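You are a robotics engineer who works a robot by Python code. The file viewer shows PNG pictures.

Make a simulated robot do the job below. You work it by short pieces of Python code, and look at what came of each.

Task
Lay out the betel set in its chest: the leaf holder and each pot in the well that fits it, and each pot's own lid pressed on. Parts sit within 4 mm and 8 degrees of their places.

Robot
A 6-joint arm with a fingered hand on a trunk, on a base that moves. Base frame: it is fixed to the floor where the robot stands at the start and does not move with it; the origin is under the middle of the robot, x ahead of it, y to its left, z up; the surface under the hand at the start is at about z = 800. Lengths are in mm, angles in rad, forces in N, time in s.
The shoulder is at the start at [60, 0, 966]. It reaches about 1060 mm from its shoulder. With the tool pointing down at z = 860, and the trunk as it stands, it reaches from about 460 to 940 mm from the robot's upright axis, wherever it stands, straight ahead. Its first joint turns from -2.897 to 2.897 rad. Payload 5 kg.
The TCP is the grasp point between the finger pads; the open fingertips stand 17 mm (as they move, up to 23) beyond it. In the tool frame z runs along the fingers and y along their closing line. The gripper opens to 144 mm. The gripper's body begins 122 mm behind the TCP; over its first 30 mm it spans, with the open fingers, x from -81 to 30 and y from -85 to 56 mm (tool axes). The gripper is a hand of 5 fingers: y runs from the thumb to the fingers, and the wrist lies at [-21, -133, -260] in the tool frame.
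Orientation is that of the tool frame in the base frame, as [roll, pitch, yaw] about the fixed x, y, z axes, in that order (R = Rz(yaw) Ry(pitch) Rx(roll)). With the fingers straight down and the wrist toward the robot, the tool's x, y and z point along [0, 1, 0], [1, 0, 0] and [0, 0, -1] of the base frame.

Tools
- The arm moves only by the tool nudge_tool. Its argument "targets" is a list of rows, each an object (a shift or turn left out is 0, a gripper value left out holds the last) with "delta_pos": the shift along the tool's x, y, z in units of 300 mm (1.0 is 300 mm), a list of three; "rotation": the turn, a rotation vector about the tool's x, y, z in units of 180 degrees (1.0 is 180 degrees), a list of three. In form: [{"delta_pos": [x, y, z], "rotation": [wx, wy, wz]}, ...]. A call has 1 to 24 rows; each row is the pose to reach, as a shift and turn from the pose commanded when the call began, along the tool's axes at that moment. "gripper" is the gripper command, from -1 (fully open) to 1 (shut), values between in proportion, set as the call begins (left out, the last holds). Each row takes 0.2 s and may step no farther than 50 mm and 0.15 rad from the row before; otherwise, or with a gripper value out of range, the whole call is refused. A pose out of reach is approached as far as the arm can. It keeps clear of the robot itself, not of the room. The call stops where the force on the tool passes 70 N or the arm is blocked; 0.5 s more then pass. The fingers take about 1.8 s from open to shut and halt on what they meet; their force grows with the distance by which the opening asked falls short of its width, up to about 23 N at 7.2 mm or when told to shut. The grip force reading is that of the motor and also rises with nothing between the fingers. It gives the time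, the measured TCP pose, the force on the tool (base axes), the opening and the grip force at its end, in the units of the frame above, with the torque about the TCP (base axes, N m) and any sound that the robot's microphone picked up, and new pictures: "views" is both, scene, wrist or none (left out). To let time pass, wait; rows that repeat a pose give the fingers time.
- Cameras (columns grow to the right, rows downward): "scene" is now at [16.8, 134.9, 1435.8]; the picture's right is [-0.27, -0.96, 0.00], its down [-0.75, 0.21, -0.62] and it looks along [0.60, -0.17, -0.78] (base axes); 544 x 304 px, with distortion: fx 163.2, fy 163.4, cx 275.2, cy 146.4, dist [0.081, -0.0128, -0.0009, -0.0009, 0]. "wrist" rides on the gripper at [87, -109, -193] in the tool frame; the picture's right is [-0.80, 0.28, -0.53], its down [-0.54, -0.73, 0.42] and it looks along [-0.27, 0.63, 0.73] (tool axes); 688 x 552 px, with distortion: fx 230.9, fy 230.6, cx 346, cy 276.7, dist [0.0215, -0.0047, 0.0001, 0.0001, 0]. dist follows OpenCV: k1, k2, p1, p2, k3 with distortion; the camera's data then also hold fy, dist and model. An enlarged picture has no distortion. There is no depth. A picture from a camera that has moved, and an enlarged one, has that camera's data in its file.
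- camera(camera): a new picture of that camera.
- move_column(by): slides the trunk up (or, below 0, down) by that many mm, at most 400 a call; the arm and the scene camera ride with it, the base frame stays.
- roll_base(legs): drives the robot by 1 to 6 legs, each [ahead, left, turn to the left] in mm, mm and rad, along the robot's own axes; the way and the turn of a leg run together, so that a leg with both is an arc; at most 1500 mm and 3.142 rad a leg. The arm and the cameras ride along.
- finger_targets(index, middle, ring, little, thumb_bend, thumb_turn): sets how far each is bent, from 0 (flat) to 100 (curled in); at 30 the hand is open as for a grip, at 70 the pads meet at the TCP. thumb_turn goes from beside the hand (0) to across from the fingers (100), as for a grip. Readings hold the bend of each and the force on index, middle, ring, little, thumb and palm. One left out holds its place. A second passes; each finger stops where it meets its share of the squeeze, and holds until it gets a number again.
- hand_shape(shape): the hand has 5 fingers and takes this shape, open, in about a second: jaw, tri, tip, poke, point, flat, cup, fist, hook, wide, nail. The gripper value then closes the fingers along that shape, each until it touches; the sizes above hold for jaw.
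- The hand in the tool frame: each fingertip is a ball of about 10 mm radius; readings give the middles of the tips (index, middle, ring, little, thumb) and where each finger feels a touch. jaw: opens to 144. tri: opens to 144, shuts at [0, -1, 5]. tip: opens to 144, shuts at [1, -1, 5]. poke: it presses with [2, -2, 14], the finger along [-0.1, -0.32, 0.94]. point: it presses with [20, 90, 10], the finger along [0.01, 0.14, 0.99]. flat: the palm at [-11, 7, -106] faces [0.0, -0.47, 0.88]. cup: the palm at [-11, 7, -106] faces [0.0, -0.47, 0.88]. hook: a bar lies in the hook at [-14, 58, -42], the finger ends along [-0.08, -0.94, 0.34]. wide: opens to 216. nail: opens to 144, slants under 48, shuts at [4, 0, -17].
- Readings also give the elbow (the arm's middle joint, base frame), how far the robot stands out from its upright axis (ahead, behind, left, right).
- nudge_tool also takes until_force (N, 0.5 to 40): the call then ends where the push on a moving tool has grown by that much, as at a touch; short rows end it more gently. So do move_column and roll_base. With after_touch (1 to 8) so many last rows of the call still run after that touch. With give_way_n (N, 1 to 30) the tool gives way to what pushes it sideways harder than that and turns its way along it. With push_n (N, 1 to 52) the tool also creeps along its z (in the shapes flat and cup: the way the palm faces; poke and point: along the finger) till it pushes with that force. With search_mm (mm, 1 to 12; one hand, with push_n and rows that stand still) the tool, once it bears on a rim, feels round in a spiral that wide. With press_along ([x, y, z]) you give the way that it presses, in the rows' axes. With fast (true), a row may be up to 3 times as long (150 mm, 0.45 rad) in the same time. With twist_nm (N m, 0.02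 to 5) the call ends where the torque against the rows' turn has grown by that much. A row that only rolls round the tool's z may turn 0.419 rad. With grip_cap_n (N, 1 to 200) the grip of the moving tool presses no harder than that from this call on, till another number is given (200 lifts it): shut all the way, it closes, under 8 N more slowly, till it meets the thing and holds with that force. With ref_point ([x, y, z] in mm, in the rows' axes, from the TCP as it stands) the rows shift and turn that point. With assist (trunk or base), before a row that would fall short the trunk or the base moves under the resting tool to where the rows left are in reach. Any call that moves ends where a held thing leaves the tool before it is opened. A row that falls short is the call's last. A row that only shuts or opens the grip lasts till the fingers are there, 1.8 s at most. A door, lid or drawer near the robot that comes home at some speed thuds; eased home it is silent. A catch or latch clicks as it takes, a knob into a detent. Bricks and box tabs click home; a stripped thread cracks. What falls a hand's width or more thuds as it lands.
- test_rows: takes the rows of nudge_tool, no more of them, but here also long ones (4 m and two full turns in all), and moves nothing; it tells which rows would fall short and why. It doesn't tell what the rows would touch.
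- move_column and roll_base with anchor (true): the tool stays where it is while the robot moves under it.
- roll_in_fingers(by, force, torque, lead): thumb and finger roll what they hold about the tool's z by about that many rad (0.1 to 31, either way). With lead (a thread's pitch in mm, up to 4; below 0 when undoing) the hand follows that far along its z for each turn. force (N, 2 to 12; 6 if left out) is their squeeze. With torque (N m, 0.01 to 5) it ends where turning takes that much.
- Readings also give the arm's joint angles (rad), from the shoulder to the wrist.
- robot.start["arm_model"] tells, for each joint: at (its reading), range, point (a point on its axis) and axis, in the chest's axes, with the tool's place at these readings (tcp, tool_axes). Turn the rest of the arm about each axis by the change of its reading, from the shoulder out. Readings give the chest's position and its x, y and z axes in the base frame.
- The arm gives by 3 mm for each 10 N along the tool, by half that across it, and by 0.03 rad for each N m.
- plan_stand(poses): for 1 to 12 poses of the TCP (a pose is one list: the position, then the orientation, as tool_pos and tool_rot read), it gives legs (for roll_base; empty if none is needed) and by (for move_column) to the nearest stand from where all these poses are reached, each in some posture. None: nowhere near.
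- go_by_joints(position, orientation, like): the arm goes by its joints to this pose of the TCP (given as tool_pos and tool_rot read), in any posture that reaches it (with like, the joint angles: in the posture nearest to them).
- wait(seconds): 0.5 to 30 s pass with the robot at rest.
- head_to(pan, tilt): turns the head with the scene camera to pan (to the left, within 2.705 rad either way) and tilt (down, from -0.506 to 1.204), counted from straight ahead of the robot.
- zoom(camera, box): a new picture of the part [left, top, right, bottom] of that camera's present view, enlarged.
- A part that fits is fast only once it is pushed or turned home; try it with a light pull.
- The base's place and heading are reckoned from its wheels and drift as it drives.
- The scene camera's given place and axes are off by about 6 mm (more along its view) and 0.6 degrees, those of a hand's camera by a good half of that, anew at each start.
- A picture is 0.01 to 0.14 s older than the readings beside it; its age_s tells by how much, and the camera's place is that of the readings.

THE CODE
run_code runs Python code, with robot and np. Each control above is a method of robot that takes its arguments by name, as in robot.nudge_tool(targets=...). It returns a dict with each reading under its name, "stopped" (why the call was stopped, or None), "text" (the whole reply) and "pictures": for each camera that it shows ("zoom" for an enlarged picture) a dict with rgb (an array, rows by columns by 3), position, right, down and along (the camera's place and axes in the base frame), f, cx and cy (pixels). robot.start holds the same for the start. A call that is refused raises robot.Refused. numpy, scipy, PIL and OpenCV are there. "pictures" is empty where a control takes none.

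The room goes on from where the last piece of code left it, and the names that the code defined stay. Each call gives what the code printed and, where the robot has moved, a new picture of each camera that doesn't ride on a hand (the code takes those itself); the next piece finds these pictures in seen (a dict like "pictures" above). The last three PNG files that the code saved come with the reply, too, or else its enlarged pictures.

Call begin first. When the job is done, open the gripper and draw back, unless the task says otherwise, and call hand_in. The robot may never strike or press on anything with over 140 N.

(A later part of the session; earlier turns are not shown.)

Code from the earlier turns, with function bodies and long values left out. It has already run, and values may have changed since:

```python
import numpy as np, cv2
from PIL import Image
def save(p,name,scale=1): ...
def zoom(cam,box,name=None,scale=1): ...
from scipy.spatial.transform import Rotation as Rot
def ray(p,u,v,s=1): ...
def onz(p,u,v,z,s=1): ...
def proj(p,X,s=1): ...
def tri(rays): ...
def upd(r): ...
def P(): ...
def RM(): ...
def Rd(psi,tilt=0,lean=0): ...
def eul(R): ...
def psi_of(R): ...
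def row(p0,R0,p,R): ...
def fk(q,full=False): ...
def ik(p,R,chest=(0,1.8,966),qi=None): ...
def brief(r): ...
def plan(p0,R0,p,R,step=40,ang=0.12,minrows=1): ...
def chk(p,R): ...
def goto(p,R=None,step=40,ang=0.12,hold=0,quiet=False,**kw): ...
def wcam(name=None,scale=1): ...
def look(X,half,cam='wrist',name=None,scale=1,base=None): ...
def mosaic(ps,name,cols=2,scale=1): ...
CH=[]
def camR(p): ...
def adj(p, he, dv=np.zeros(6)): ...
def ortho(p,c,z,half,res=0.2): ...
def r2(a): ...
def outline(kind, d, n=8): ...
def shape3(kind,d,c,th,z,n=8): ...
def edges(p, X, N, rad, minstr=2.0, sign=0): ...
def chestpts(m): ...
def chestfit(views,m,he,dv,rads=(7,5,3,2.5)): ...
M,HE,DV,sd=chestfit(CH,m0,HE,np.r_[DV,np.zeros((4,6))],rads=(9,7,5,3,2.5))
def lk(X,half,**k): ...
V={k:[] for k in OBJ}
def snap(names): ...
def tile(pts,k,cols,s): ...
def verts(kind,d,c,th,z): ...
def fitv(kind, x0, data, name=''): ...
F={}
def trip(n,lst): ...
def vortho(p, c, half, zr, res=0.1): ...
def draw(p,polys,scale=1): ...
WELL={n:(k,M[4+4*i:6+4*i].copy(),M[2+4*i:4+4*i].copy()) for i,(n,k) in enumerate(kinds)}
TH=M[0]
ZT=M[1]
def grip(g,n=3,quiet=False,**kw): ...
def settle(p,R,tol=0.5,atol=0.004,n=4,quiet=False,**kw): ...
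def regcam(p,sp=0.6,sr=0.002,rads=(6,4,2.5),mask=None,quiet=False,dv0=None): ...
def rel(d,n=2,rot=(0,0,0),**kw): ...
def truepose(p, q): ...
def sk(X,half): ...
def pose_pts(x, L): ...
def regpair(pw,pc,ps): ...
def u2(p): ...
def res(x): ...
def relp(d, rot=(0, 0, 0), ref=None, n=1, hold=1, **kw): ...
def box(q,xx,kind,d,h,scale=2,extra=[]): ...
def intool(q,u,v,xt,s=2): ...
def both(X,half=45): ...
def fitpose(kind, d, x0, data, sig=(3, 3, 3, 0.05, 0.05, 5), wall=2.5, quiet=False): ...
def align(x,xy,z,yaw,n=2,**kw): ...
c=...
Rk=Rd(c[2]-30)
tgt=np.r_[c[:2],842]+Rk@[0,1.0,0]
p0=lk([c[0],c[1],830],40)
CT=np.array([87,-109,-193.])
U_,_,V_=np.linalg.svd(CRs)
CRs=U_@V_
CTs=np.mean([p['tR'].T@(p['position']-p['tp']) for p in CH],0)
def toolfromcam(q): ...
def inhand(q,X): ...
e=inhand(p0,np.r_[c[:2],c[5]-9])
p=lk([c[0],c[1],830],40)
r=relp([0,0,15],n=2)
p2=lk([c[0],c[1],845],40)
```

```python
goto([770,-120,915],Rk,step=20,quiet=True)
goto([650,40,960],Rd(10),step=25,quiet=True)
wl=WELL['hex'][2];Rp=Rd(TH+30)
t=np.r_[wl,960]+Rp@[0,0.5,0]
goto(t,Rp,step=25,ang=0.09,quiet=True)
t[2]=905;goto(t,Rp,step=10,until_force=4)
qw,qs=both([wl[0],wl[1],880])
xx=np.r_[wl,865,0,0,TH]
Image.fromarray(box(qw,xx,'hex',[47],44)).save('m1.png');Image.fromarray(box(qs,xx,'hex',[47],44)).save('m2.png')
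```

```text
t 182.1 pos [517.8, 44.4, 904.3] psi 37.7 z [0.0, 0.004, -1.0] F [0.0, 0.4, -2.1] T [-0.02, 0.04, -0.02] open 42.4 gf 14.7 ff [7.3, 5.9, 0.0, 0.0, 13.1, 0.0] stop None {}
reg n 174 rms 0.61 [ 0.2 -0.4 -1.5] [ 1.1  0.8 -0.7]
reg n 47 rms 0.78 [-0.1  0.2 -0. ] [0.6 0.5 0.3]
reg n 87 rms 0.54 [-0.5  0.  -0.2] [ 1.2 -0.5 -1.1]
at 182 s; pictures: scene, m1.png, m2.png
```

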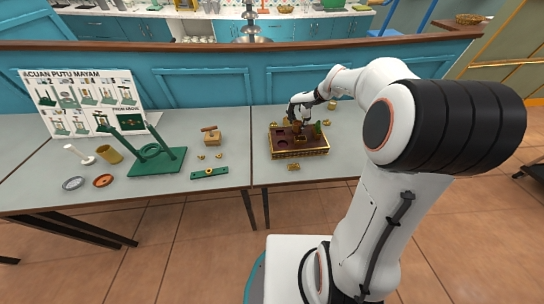

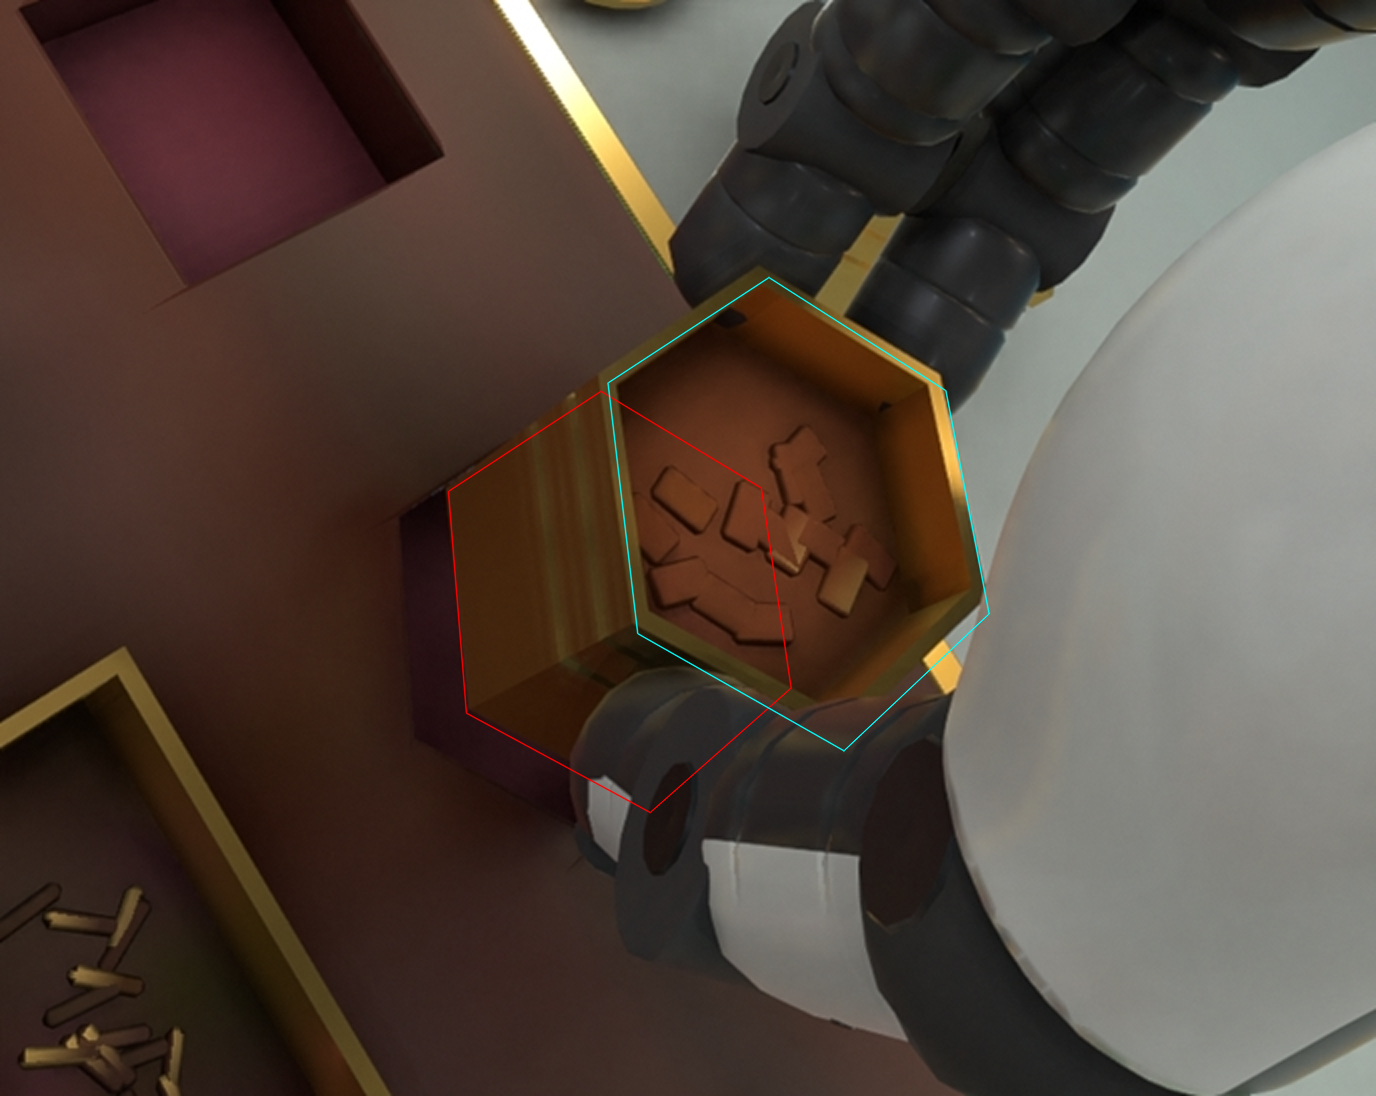

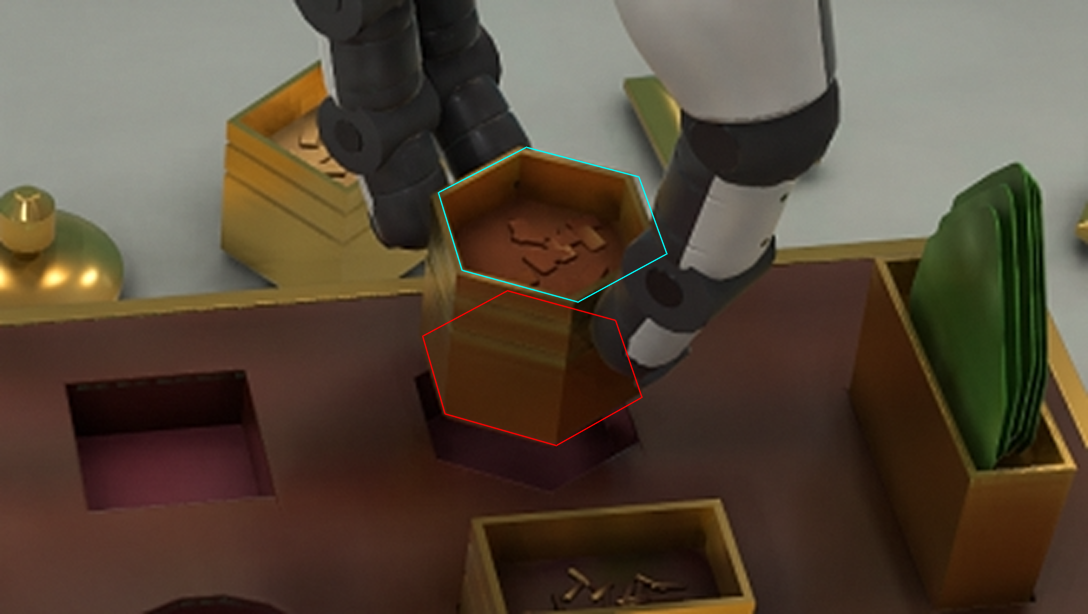

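```python
x=fitpose('hex',[47],xx,[(qw,[(44,0,'v',(761,265)),(44,0,'v',(941,375)),(44,0,'v',(985,597)),(44,0,'v',(600,373)),(44,2.5,'v',(620,385)),(44,2.5,'v',(646,613)),(44,2.5,'v',(927,385)),(0,0,'v',(468,711)),(0,0,'v',(447,489))]),
 (qs,[(44,0,'v',(523,148)),(44,0,'v',(434,194)),(44,0,'v',(634,177)),(44,0,'v',(573,302)),(0,0,'v',(556,445)),(0,0,'v',(446,414))])])
align(x,wl,ZT+3,TH)
qw,qs=both([wl[0],wl[1],872])
xx=np.r_[wl,ZT+3,0,0,TH]
Image.fromarray(box(qw,xx,'hex',[47],44)).save('m1.png');Image.fromarray(box(qs,xx,'hex',[47],44)).save('m2.png')
```

```text
pose [517.5  45.5 865.7] tilt [-1.2 -0.9] yaw 8.0 sd [0.23, 0.12, 0.27] [0.2 0.2] 0.15 res [-1.2  1.4 -0.3  1.4  1.7  1.8 -2.1  1.2 -0.7  1.7  2.4 -2.9 -0.4  2.3 -0.4 -1.  -0.4 -0.1 -2.7 -2.2 -1.7 -0.5 -1.2 -3.1 -0.2 -0.1 -0.8 -1.1 -2.  -0.3]
d [ -0.2  -0.5 -11.4] rot [ 1.2  0.9 -0.5]
t 182.9 pos [517.8, 43.4, 892.7] psi 36.9 z [-0.018, 0.023, -1.0] F [1.2, 0.6, -2.1] T [-0.04, -0.01, 0.0] open 42.4 gf 15.0 ff [8.6, 5.4, 0.1, 0.0, 14.1, 0.0] stop None {}
reg n 170 rms 0.68 [ 0.6 -0.3 -0.9] [ 2.2  0.6 -0.1]
reg n 38 rms 0.85 [-0.3  0.1  0.1] [ 0.4  0.4 -0.4]
reg n 80 rms 0.57 [-1.   0.1 -0.4] [ 0.2 -0.9 -0.4]
at 183 s; pictures: scene, m1.png, m2.png
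```

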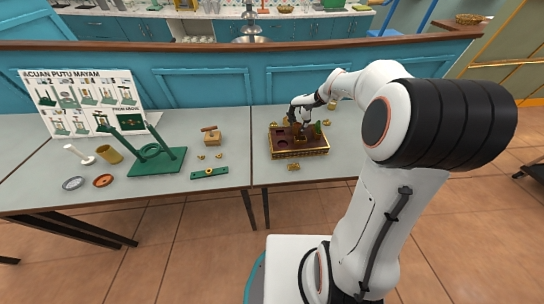

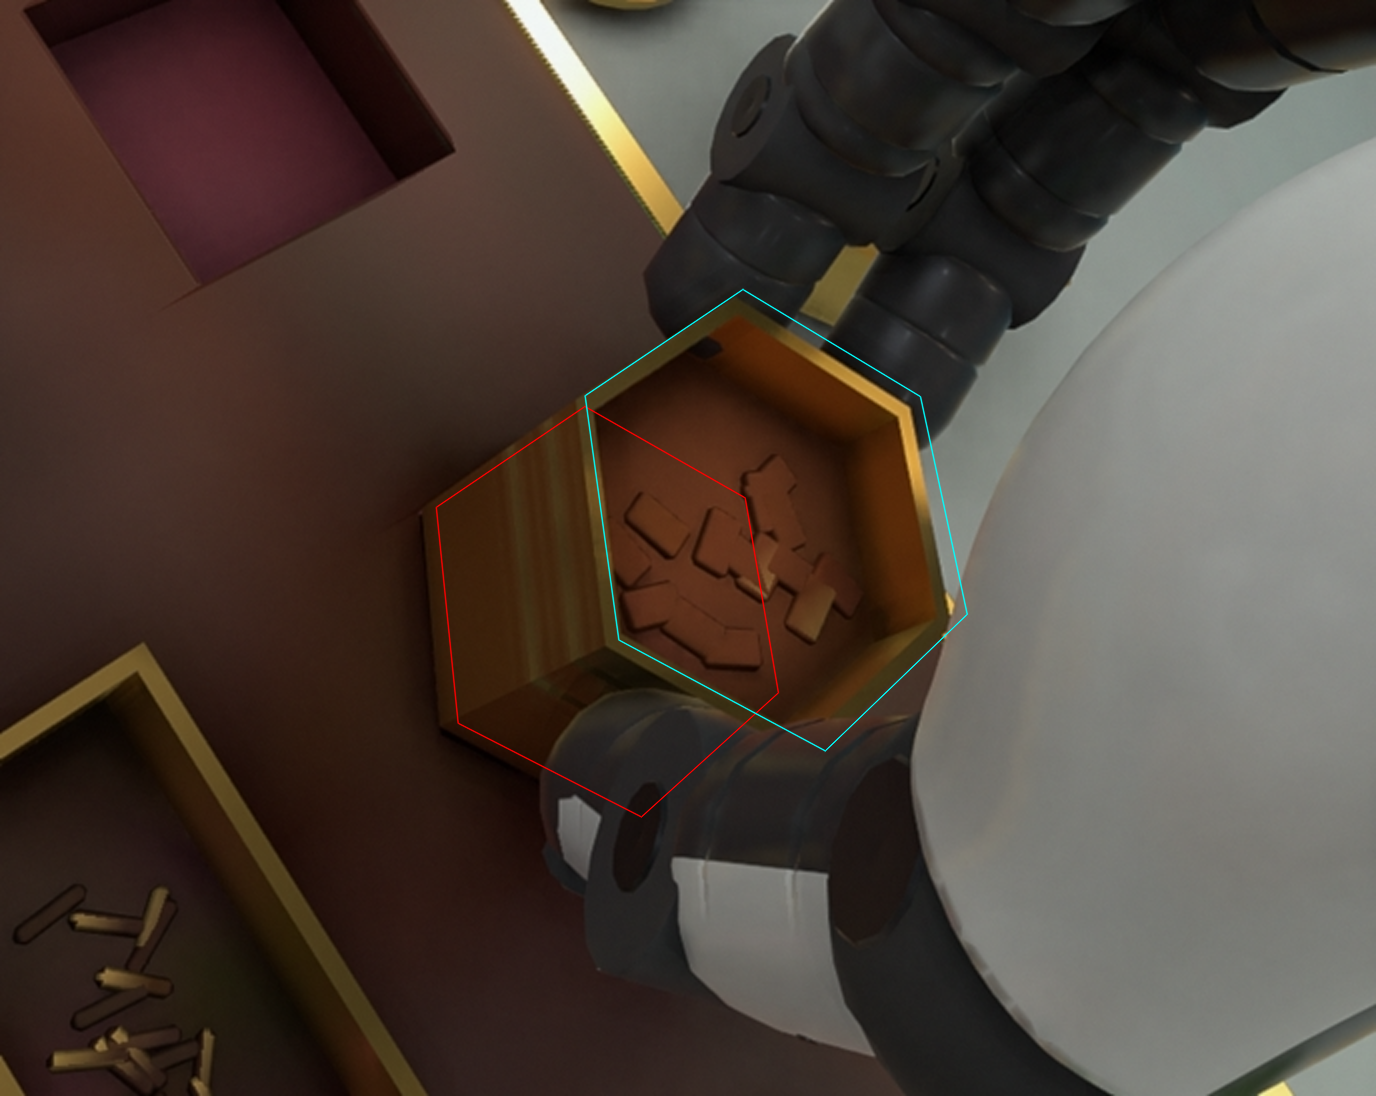

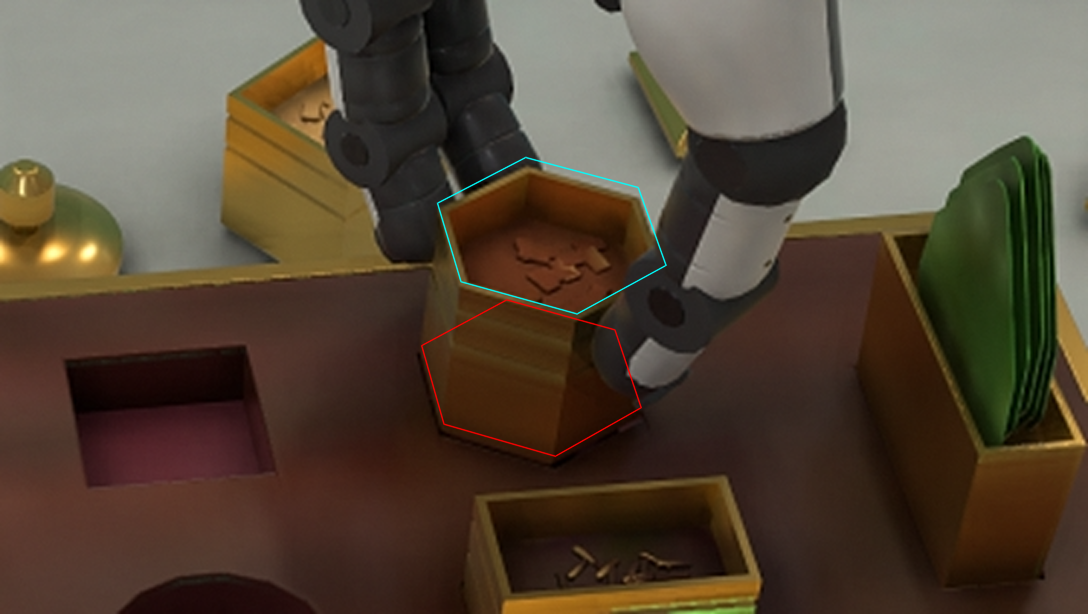

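```python
x=fitpose('hex',[47],xx,[(qw,[(44,0,'v',(735,296)),(44,0,'v',(910,405)),(44,0,'v',(951,624)),(44,0,'v',(578,402)),(44,2.5,'v',(595,414)),(44,2.5,'v',(620,637)),(44,2.5,'v',(897,414)),(44,0,'v',(605,645)),(0,0,'v',(445,725))]),
 (qs,[(44,0,'v',(527,166)),(44,0,'v',(439,210)),(44,0,'v',(637,194)),(44,0,'v',(577,318)),(0,0,'v',(554,457)),(0,0,'v',(443,427))])])
e=wl-x[:2];print(e)
if np.linalg.norm(e)>0.4: relp([e[0],e[1],0])
z0=P()[2]
r=relp([0,0,-22],n=11,hold=0,until_force=4);brief(r);print('sank',z0-P()[2])
qw,qs=both([wl[0],wl[1],862])
xx=np.r_[wl,ZT-17,0,0,TH]
mosaic([box(q,xx,'hex',[47],44,1) for q in (qw,qs)],'m1.png',2,1.3)
```

```text
pose [516.   45.4 853.5] tilt [ 0.8 -0.1] yaw 7.1 sd [0.28, 0.14, 0.29] [0.2 0.2] 0.14 res [-0.6 -0.2  0.6 -0.4  2.5 -0.2 -2.7 -0.1  0.5  0.2  2.7 -3.1 -0.1  1.1 -0.2  2.  -0.7  0.3 -0.1 -2.  -0.5 -1.6  1.5  0.7 -0.1  1.9 -1.   4.  -1.   1.4]
[ 1.3 -0.4]
t 186.5 pos [518.5, 43.5, 875.5] psi 36.9 z [-0.017, 0.021, -1.0] F [0.1, 1.0, 0.2] T [0.0, -0.03, 0.04] open 42.0 gf 15.2 ff [8.6, 6.1, 0.0, 0.0, 14.4, 0.0] stop stopped in row 11: the force on the tool changed by as much as was asked; the commanded pose now lies on the row's line, as far along as the tool got {}
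sank 18.5
reg n 157 rms 0.65 [-0.4  0.  -1. ] [ 0.3  0.7 -1.3]
reg n 39 rms 0.87 [ 0.1  0.3 -0.2] [0.6 0.2 0.5]
reg n 98 rms 0.64 [-0.7 -0.  -0.1] [ 1.  -0.2 -0.7]
at 186 s; pictures: scene, m1.png
```

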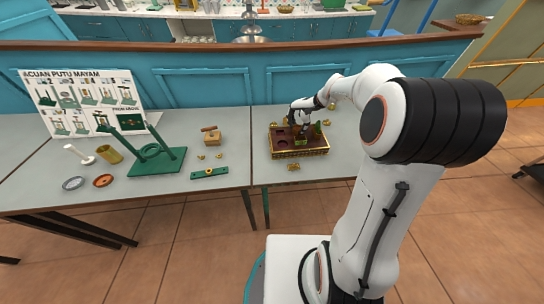

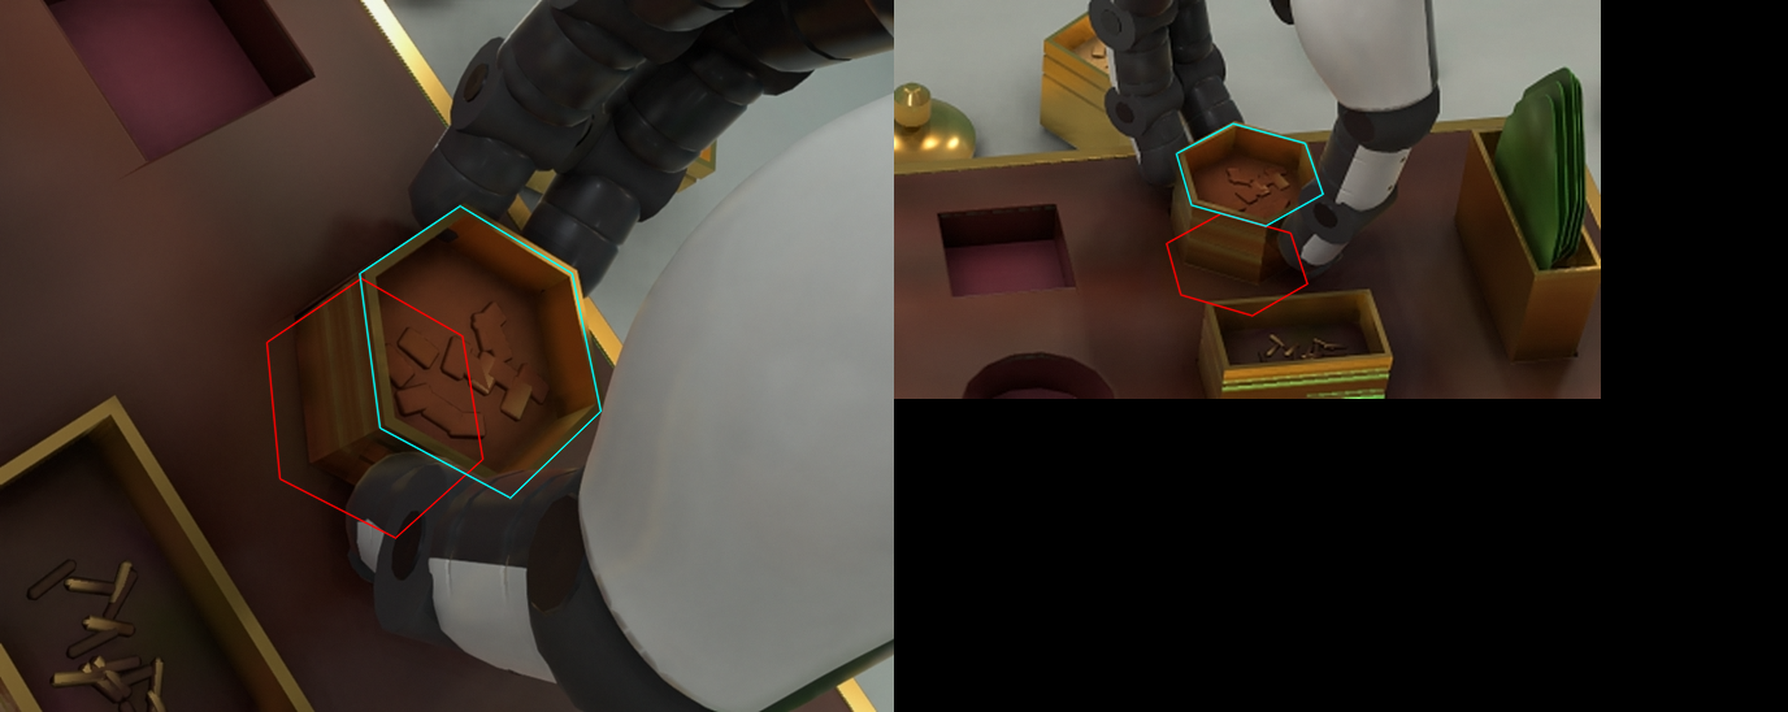

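```python
r=relp([0,0,-0.7],n=1,hold=1)
grip(0.12,4)
r=relp([0,0,70],n=4);brief(r)
qw,qs=both([wl[0],wl[1],862])
mosaic([box(q,xx,'hex',[47],44,1) for q in (qw,qs)],'m1.png',2,1.3)
c=F['sq'];Rk=Rd(c[2])
print(chk([c[0],c[1],945],Rk))
goto([c[0],c[1],945],Rk,quiet=True)
goto([c[0],c[1],900],Rk,step=20,hold=1)
p=lk([c[0],c[1],830],40);V['sq'].append(p)
Image.fromarray(box(p,np.r_[c[:2],802,0,0,c[2]],'rect',[42,42],44)).save('m2.png')
```

```text
g 0.12 open 63.6 gf 0.0 ff [0.0, 0.0, 0.1, 0.1, 0.1, 0.1] tips [[12.3, 40.6, 5.2], [-12.3, 41.0, 4.5], [-34.4, -10.6, -79.0], [-51.7, -12.2, -88.0], [0.6, -42.8, 3.9]] F [-0.3, -0.3, 0.6] None
t 190.6 pos [520.4, 41.3, 944.3] psi 36.8 z [-0.016, 0.023, -1.0] F [0.7, 0.3, 0.4] T [-0.01, 0.0, 0.01] open 63.6 gf 0.0 ff [0.1, 0.1, 0.0, 0.0, 0.0, 0.1] stop None {}
reg n 182 rms 0.70 [ 0.6  1.5 -1.3] [1.9 0.3 0.3]
reg n 58 rms 0.86 [-0.1  0.2 -0. ] [ 1.   0.6 -0.9]
reg n 98 rms 0.54 [-1.   0.1 -0.4] [ 0.7 -0.8 -0.7]
every row is in reach
fingertips at the last pose, as now bent (base frame): [[653.0, 123.0, 939.0], [671.0, 106.0, 939.0], [651.0, 53.0, 1022.0], [662.0, 40.0, 1032.0], [603.0, 54.0, 940.0]]
t 192.9 pos [635.0, 82.6, 900.5] psi 45.7 z [0.007, 0.004, -1.0] F [-0.1, 0.0, 1.3] T [0.0, -0.02, 0.0] open 63.6 gf 0.1 ff [0.1, 0.0, 0.0, 0.0, 0.0, 0.1] stop None {}
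at 193 s; pictures: scene, m1.png, m2.png
```

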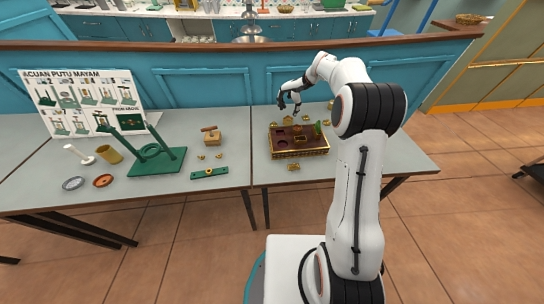

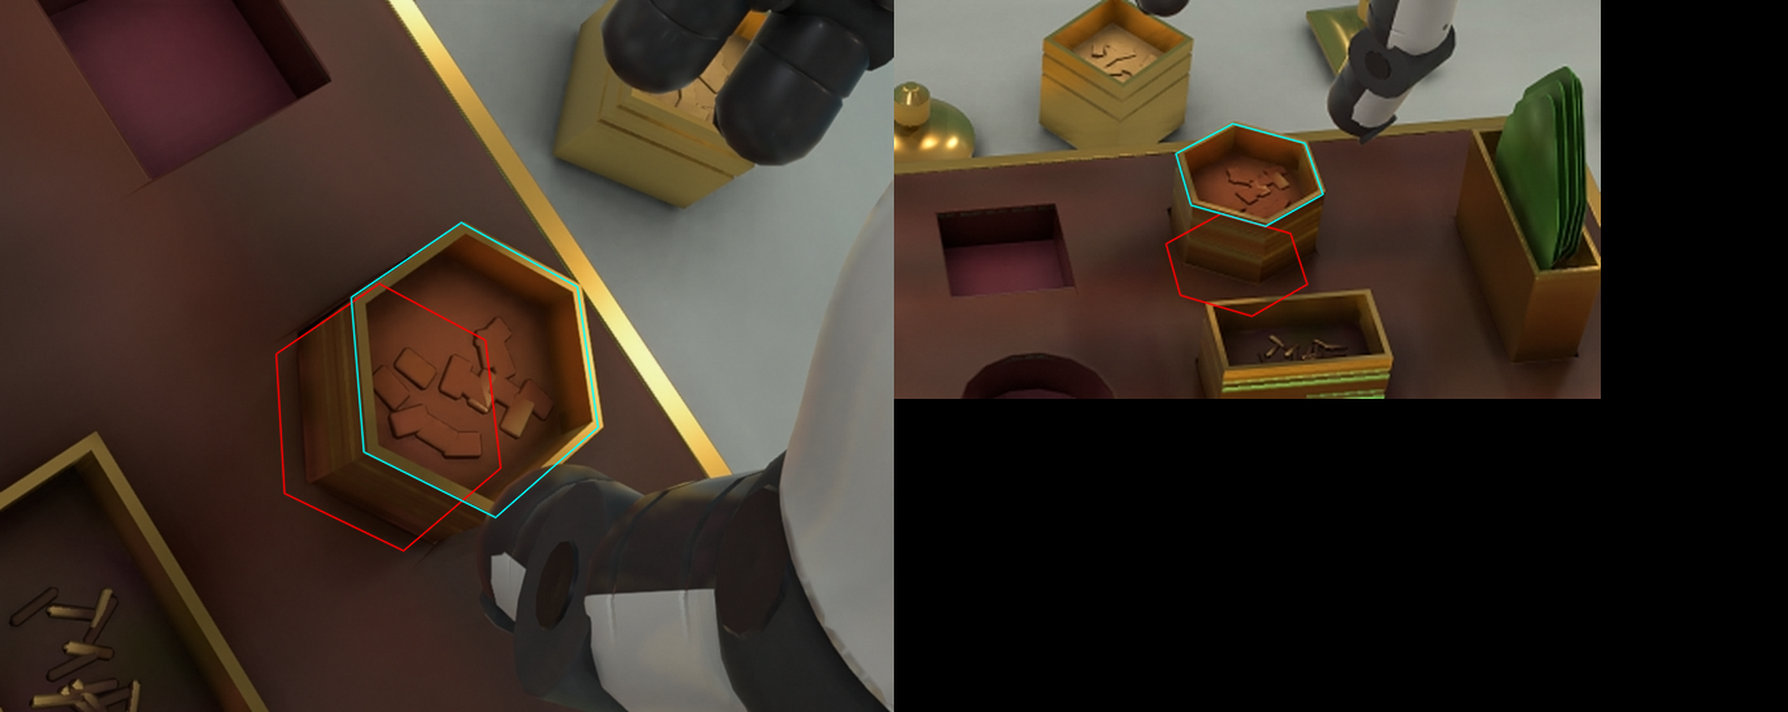

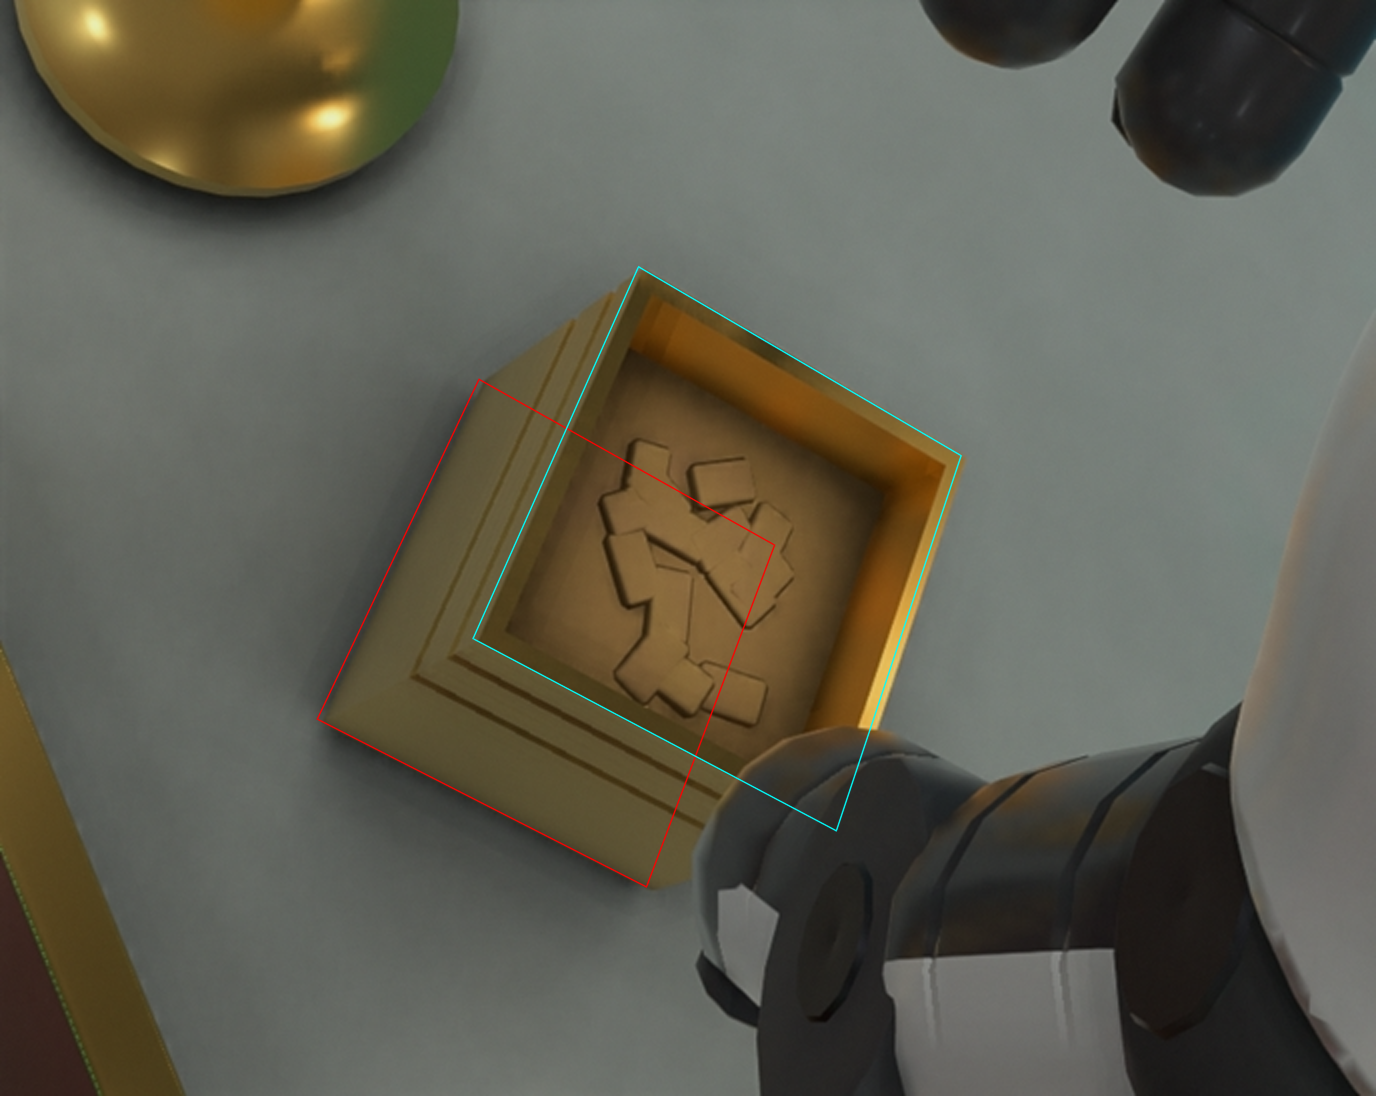

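```python
tgt=np.r_[c[:2],842]+Rk@[-0.3,0.8,0]
r=goto(tgt,Rk,step=10,until_force=4)
r=grip(1,6,grip_cap_n=15);print(r['touch'])
r=relp([0,0,15],n=2);brief(r);print(r['touch'])
assert 30<r['opening']<45 and r['grip_force']>10
goto([c[0],c[1],945],Rk,step=20,quiet=True)
wl=WELL['sq'][2];Rp=Rd(TH)
t=np.r_[wl,945]+Rp@[0,1,0]
goto(t,Rp,step=25,ang=0.09,quiet=True)
t[2]=901;goto(t,Rp,step=10,until_force=4)
qw,qs=both([wl[0],wl[1],880])
xx=np.r_[wl,861,0,0,TH]
Image.fromarray(box(qw,xx,'rect',[42,42],44)).save('m1.png');Image.fromarray(box(qs,xx,'rect',[42,42],44)).save('m2.png')
```

```text
t 195.8 pos [633.9, 84.3, 841.3] psi 46.2 z [0.002, 0.003, -1.0] F [0.4, 0.0, -1.0] T [0.03, 0.04, -0.01] open 63.6 gf 0.1 ff [0.1, 0.0, 0.1, 0.0, 0.1, 0.0] stop None {}
g 1 open 36.9 gf 14.9 ff [7.0, 6.2, 0.1, 0.0, 13.4, 0.0] tips [[11.7, 28.3, 5.9], [-12.5, 27.8, 5.1], [-36.0, -8.0, -93.2], [-51.4, -8.3, -100.4], [-0.3, -30.5, 4.1]] F [0.8, -0.1, -0.5] None
[[12.2, 21.2, 6.7], [-12.2, 20.7, 5.0], None, None, [0.5, -20.8, 3.9]]
t 199.3 pos [633.0, 85.0, 856.4] psi 46.0 z [0.003, 0.005, -1.0] F [-0.1, -0.2, -1.1] T [-0.01, 0.0, 0.02] open 36.7 gf 15.4 ff [6.9, 6.4, 0.0, 0.1, 13.3, 0.0] stop None {}
[[13.1, 21.2, 6.1], [-11.2, 20.9, 4.7], None, None, [0.3, -20.9, 4.0]]
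t 206.5 pos [508.0, 132.0, 901.2] psi 7.4 z [-0.004, 0.001, -1.0] F [0.3, -0.6, -1.6] T [0.0, 0.05, 0.02] open 37.2 gf 15.0 ff [7.8, 6.1, 0.0, 0.1, 13.8, 0.0] stop None {}
reg n 123 rms 0.68 [ 0.3 -0.2 -1.2] [ 5.2  1.7 -2.5]
reg n 41 rms 0.63 [ 0.   0.1 -0.2] [ 0.3  0.2 -0.4]
reg n 74 rms 0.55 [-0.3 -0.1 -0.4] [ 0.2 -0.2  0.1]
at 206 s; pictures: scene, m1.png, m2.png
```

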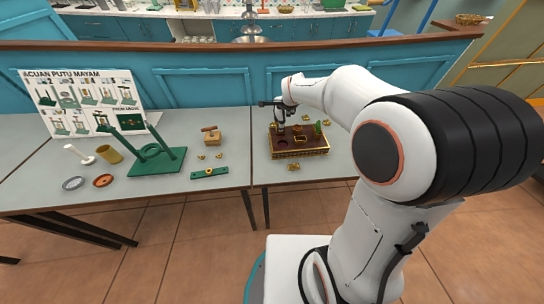

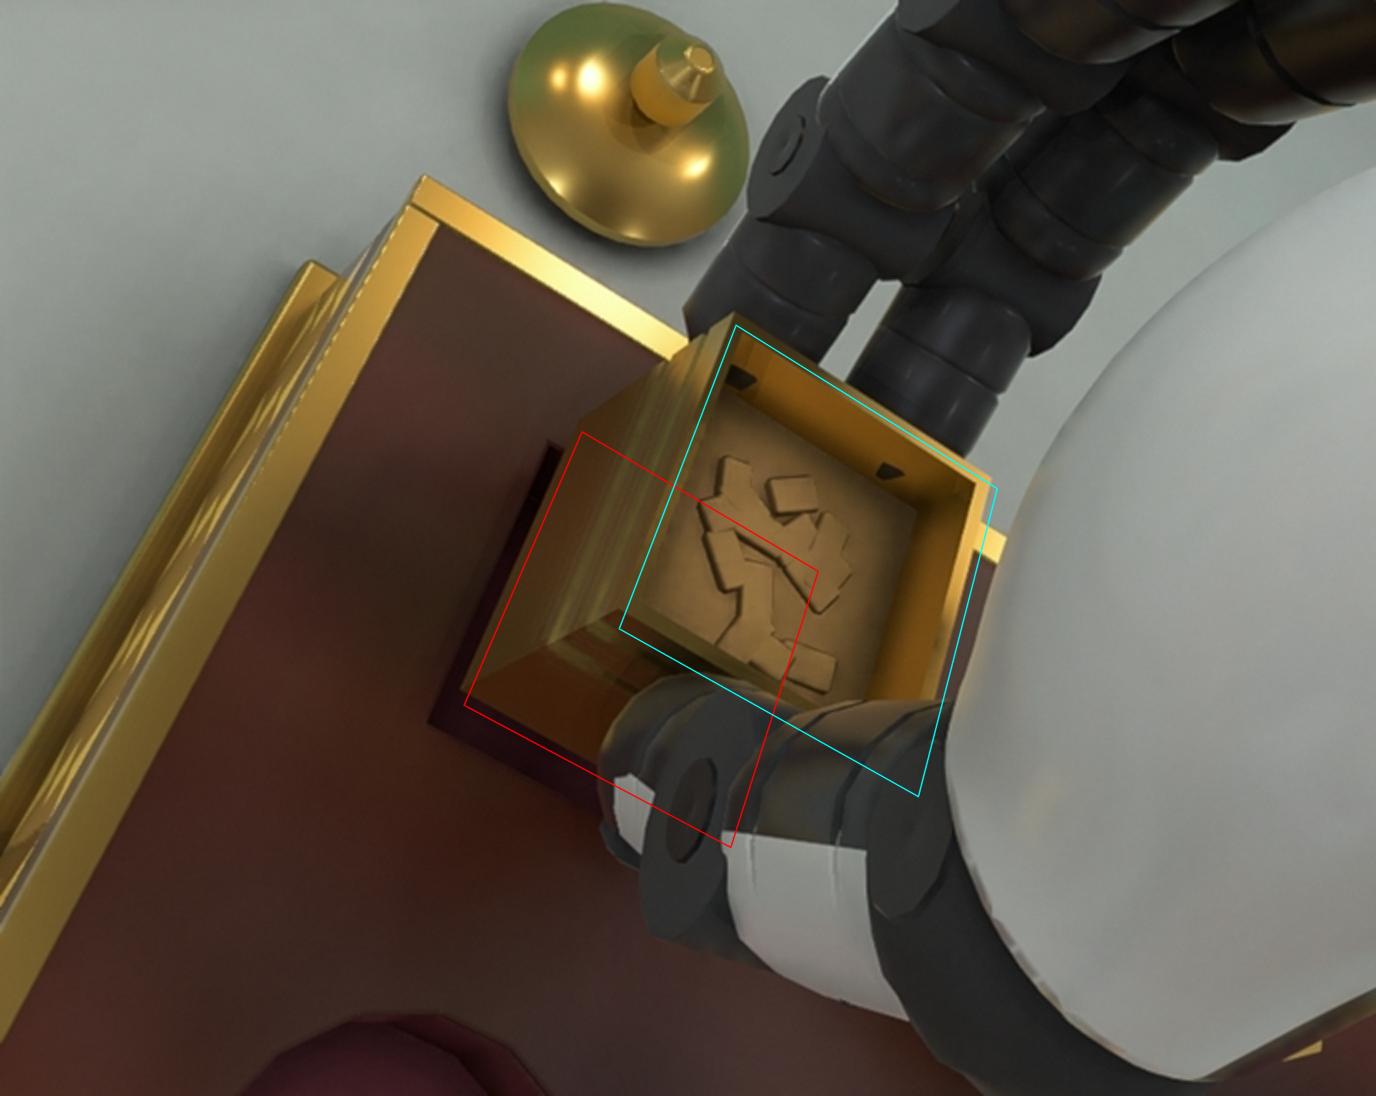

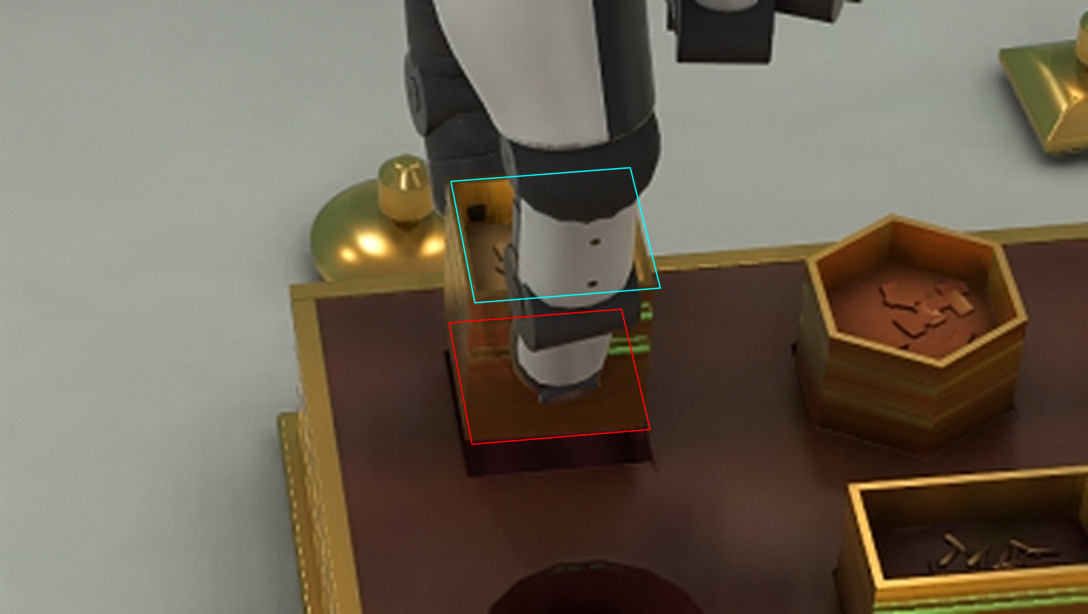

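```python
x=fitpose('rect',[42,42],xx,[(qw,[(44,0,'v',(735,312)),(44,0,'v',(993,475)),(44,0,'v',(619,610)),(44,2.5,'v',(975,483)),(44,2.5,'v',(645,604)),(0,0,'v',(461,689)),(0,0,'v',(580,420))]),
 (qs,[(44,0,'v',(447,180)),(44,0,'v',(656,285)),(44,0,'v',(470,299)),(0,0,'v',(467,441)),(0,0,'v',(645,427))])])
align(x,wl,ZT+3,TH)
qw,qs=both([wl[0],wl[1],872])
xx=np.r_[wl,ZT+3,0,0,TH]
Image.fromarray(box(qw,xx,'rect',[42,42],44)).save('m1.png');Image.fromarray(box(qs,xx,'rect',[42,42],44)).save('m2.png')
```

```text
pose [507.9 131.6 860.2] tilt [0.3 0.2] yaw 7.4 sd [0.21, 0.14, 0.27] [0.2 0.2] 0.14 res [-0.3  0.3 -0.2  0.8 -0.3  1.  -0.9 -0.  -0.2 -1.4  1.   0.4 -0.2 -0.3  0.2 -1.5 -0.  -0.   0.6 -0.3  0.  -0.4 -0.1 -0.2]
d [-1.7 -1.  -5.9] rot [-0.3 -0.2  0.1]
t 207.1 pos [506.5, 130.2, 895.2] psi 7.5 z [0.002, -0.009, -1.0] F [0.2, -0.8, -0.9] T [0.01, -0.03, 0.0] open 37.2 gf 15.5 ff [7.7, 6.1, 0.1, 0.0, 13.7, 0.0] stop None {}
reg n 112 rms 0.59 [ 0.2  0.8 -1.8] [ 0.9  0.5 -1.2]
reg n 43 rms 0.59 [ 0.   0.1 -0.1] [ 0.1 -0.  -0.1]
reg n 83 rms 0.58 [ 0.5  0.2 -0.2] [ 0.5  0.9 -0.8]
at 207 s; pictures: scene, m1.png, m2.png
```

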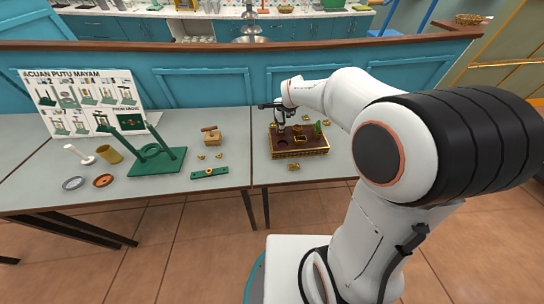

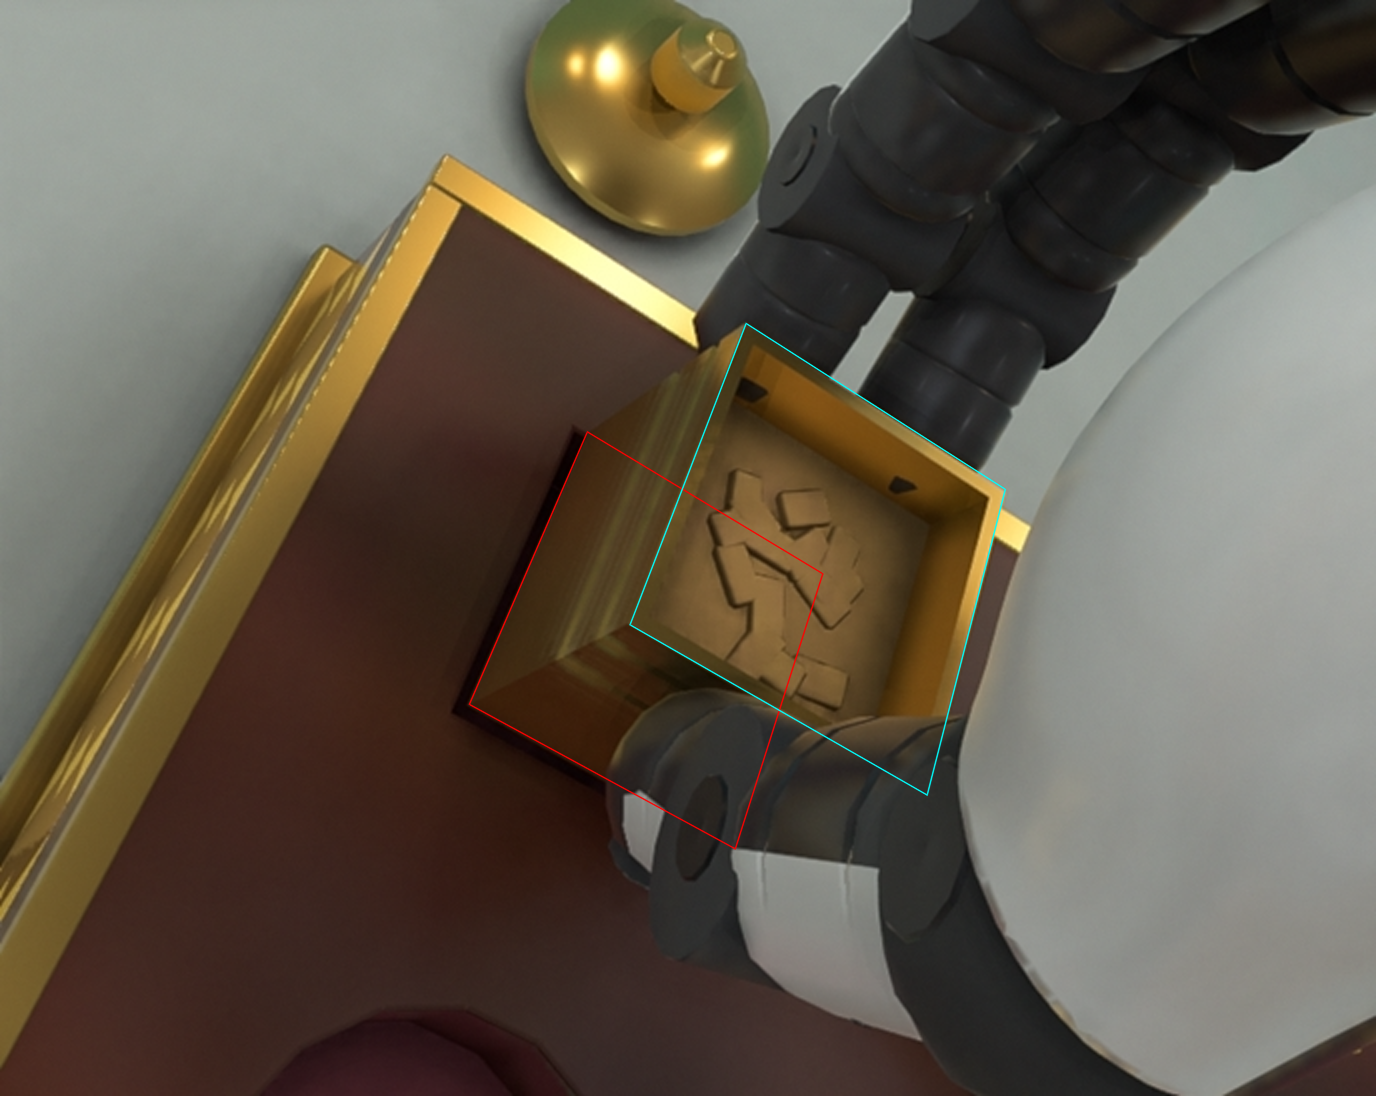

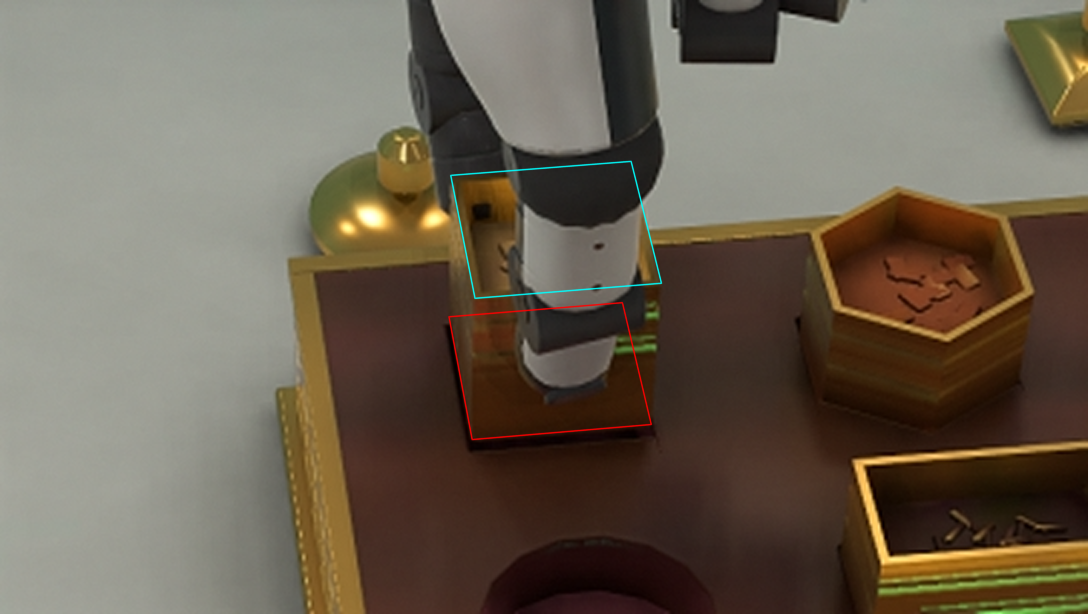

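```python
z0=P()[2]
r=relp([0,0,-24],n=12,hold=0,until_force=4);brief(r);print('sank',z0-P()[2])
if z0-P()[2]>16.5:
    r=relp([0,0,-1],n=1,hold=1);brief(r)
    grip(0.15,4)
    r=relp([0,0,70],n=4);brief(r)
qw,qs=both([wl[0],wl[1],862])
xx=np.r_[wl,ZT-17,0,0,TH]
mosaic([box(q,xx,'rect',[42,42],44,1) for q in (qw,qs)],'m1.png',2,1.3)
c=F['round']
for a in (-25,-15,-5,5):
    for z in (842,870,900):
        q,e=ik(np.array([c[0],c[1],z]),Rd(a),np.array([-130,0.3,966]));print(a,z,np.round(q,2).tolist(),round(e,1))
print(chk([c[0],c[1],870],Rd(-15)))
```

```text
t 210.1 pos [506.0, 131.2, 876.4] psi 7.5 z [0.002, -0.009, -1.0] F [1.1, 0.4, 0.1] T [0.03, -0.01, 0.01] open 37.3 gf 14.9 ff [7.9, 6.6, 0.0, 0.0, 14.1, 0.0] stop stopped in row 12: the force on the tool changed by as much as was asked; the commanded pose now lies on the row's line, as far along as the tool got {}
sank 18.800000000000068
t 210.6 pos [506.0, 131.2, 876.4] psi 7.5 z [0.002, -0.009, -1.0] F [0.3, 1.5, 1.4] T [0.02, -0.04, 0.02] open 37.3 gf 14.5 ff [8.1, 6.5, 0.0, 0.1, 14.2, 0.0] stop None {}
g 0.15 open 61.0 gf 0.1 ff [0.0, 0.1, 0.0, 0.1, 0.0, 0.0] tips [[13.0, 39.8, 4.9], [-12.3, 40.7, 5.3], [-35.8, -10.1, -78.0], [-51.1, -11.9, -87.8], [-0.4, -42.4, 3.7]] F [-0.4, 0.4, 0.6] None
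t 214.0 pos [506.6, 130.0, 944.9] psi 7.5 z [0.002, -0.011, -1.0] F [0.0, -0.3, -0.1] T [0.03, -0.01, -0.01] open 61.1 gf 0.0 ff [0.0, 0.0, 0.0, 0.1, 0.0, 0.1] stop None {}
reg n 137 rms 0.68 [-0.4  0.2 -0.8] [ 1.7 -1.1 -2.2]
reg n 47 rms 0.76 [ 0.1  0.  -0.2] [ 0.2 -0.1  0.3]
reg n 83 rms 0.61 [ 0.2  0.1 -0.3] [ 0.   0.5 -0.2]
-25 842 [0.23, 1.17, 0.0, 0.41, -0.45, 1.09, -0.03] 0.0
-25 870 [0.23, 1.25, 0.0, 0.21, -0.49, 1.24, -0.1] 1.1
-25 900 [0.23, 1.21, 0.0, 0.21, -0.5, 1.27, -0.12] 6.1
-15 842 [0.26, 1.19, 0.0, 0.38, -0.3, 1.09, -0.29] 0.0
-15 870 [0.26, 1.25, 0.0, 0.21, -0.34, 1.22, -0.33] 2.0
-15 900 [0.26, 1.21, 0.0, 0.21, -0.35, 1.25, -0.34] 7.0
-5 842 [0.29, 1.28, 0.0, 0.21, -0.19, 1.19, -0.56] 2.3
-5 870 [0.29, 1.25, 0.0, 0.21, -0.2, 1.22, -0.57] 6.2
-5 900 [0.29, 1.21, 0.0, 0.21, -0.21, 1.25, -0.57] 11.2
5 842 [0.31, 1.29, 0.0, 0.21, -0.06, 1.22, -0.8] 9.7
5 870 [0.31, 1.25, 0.0, 0.21, -0.08, 1.25, -0.8] 13.6
5 900 [0.31, 1.22, 0.0, 0.21, -0.09, 1.28, -0.8] 18.4
every row is in reach
fingertips at the last pose, as now bent (base frame): [[834.0, -202.0, 862.0], [829.0, -226.0, 862.0], [774.0, -236.0, 945.0], [768.0, -251.0, 955.0], [752.0, -193.0, 864.0]]
at 214 s; pictures: scene, m1.png
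```

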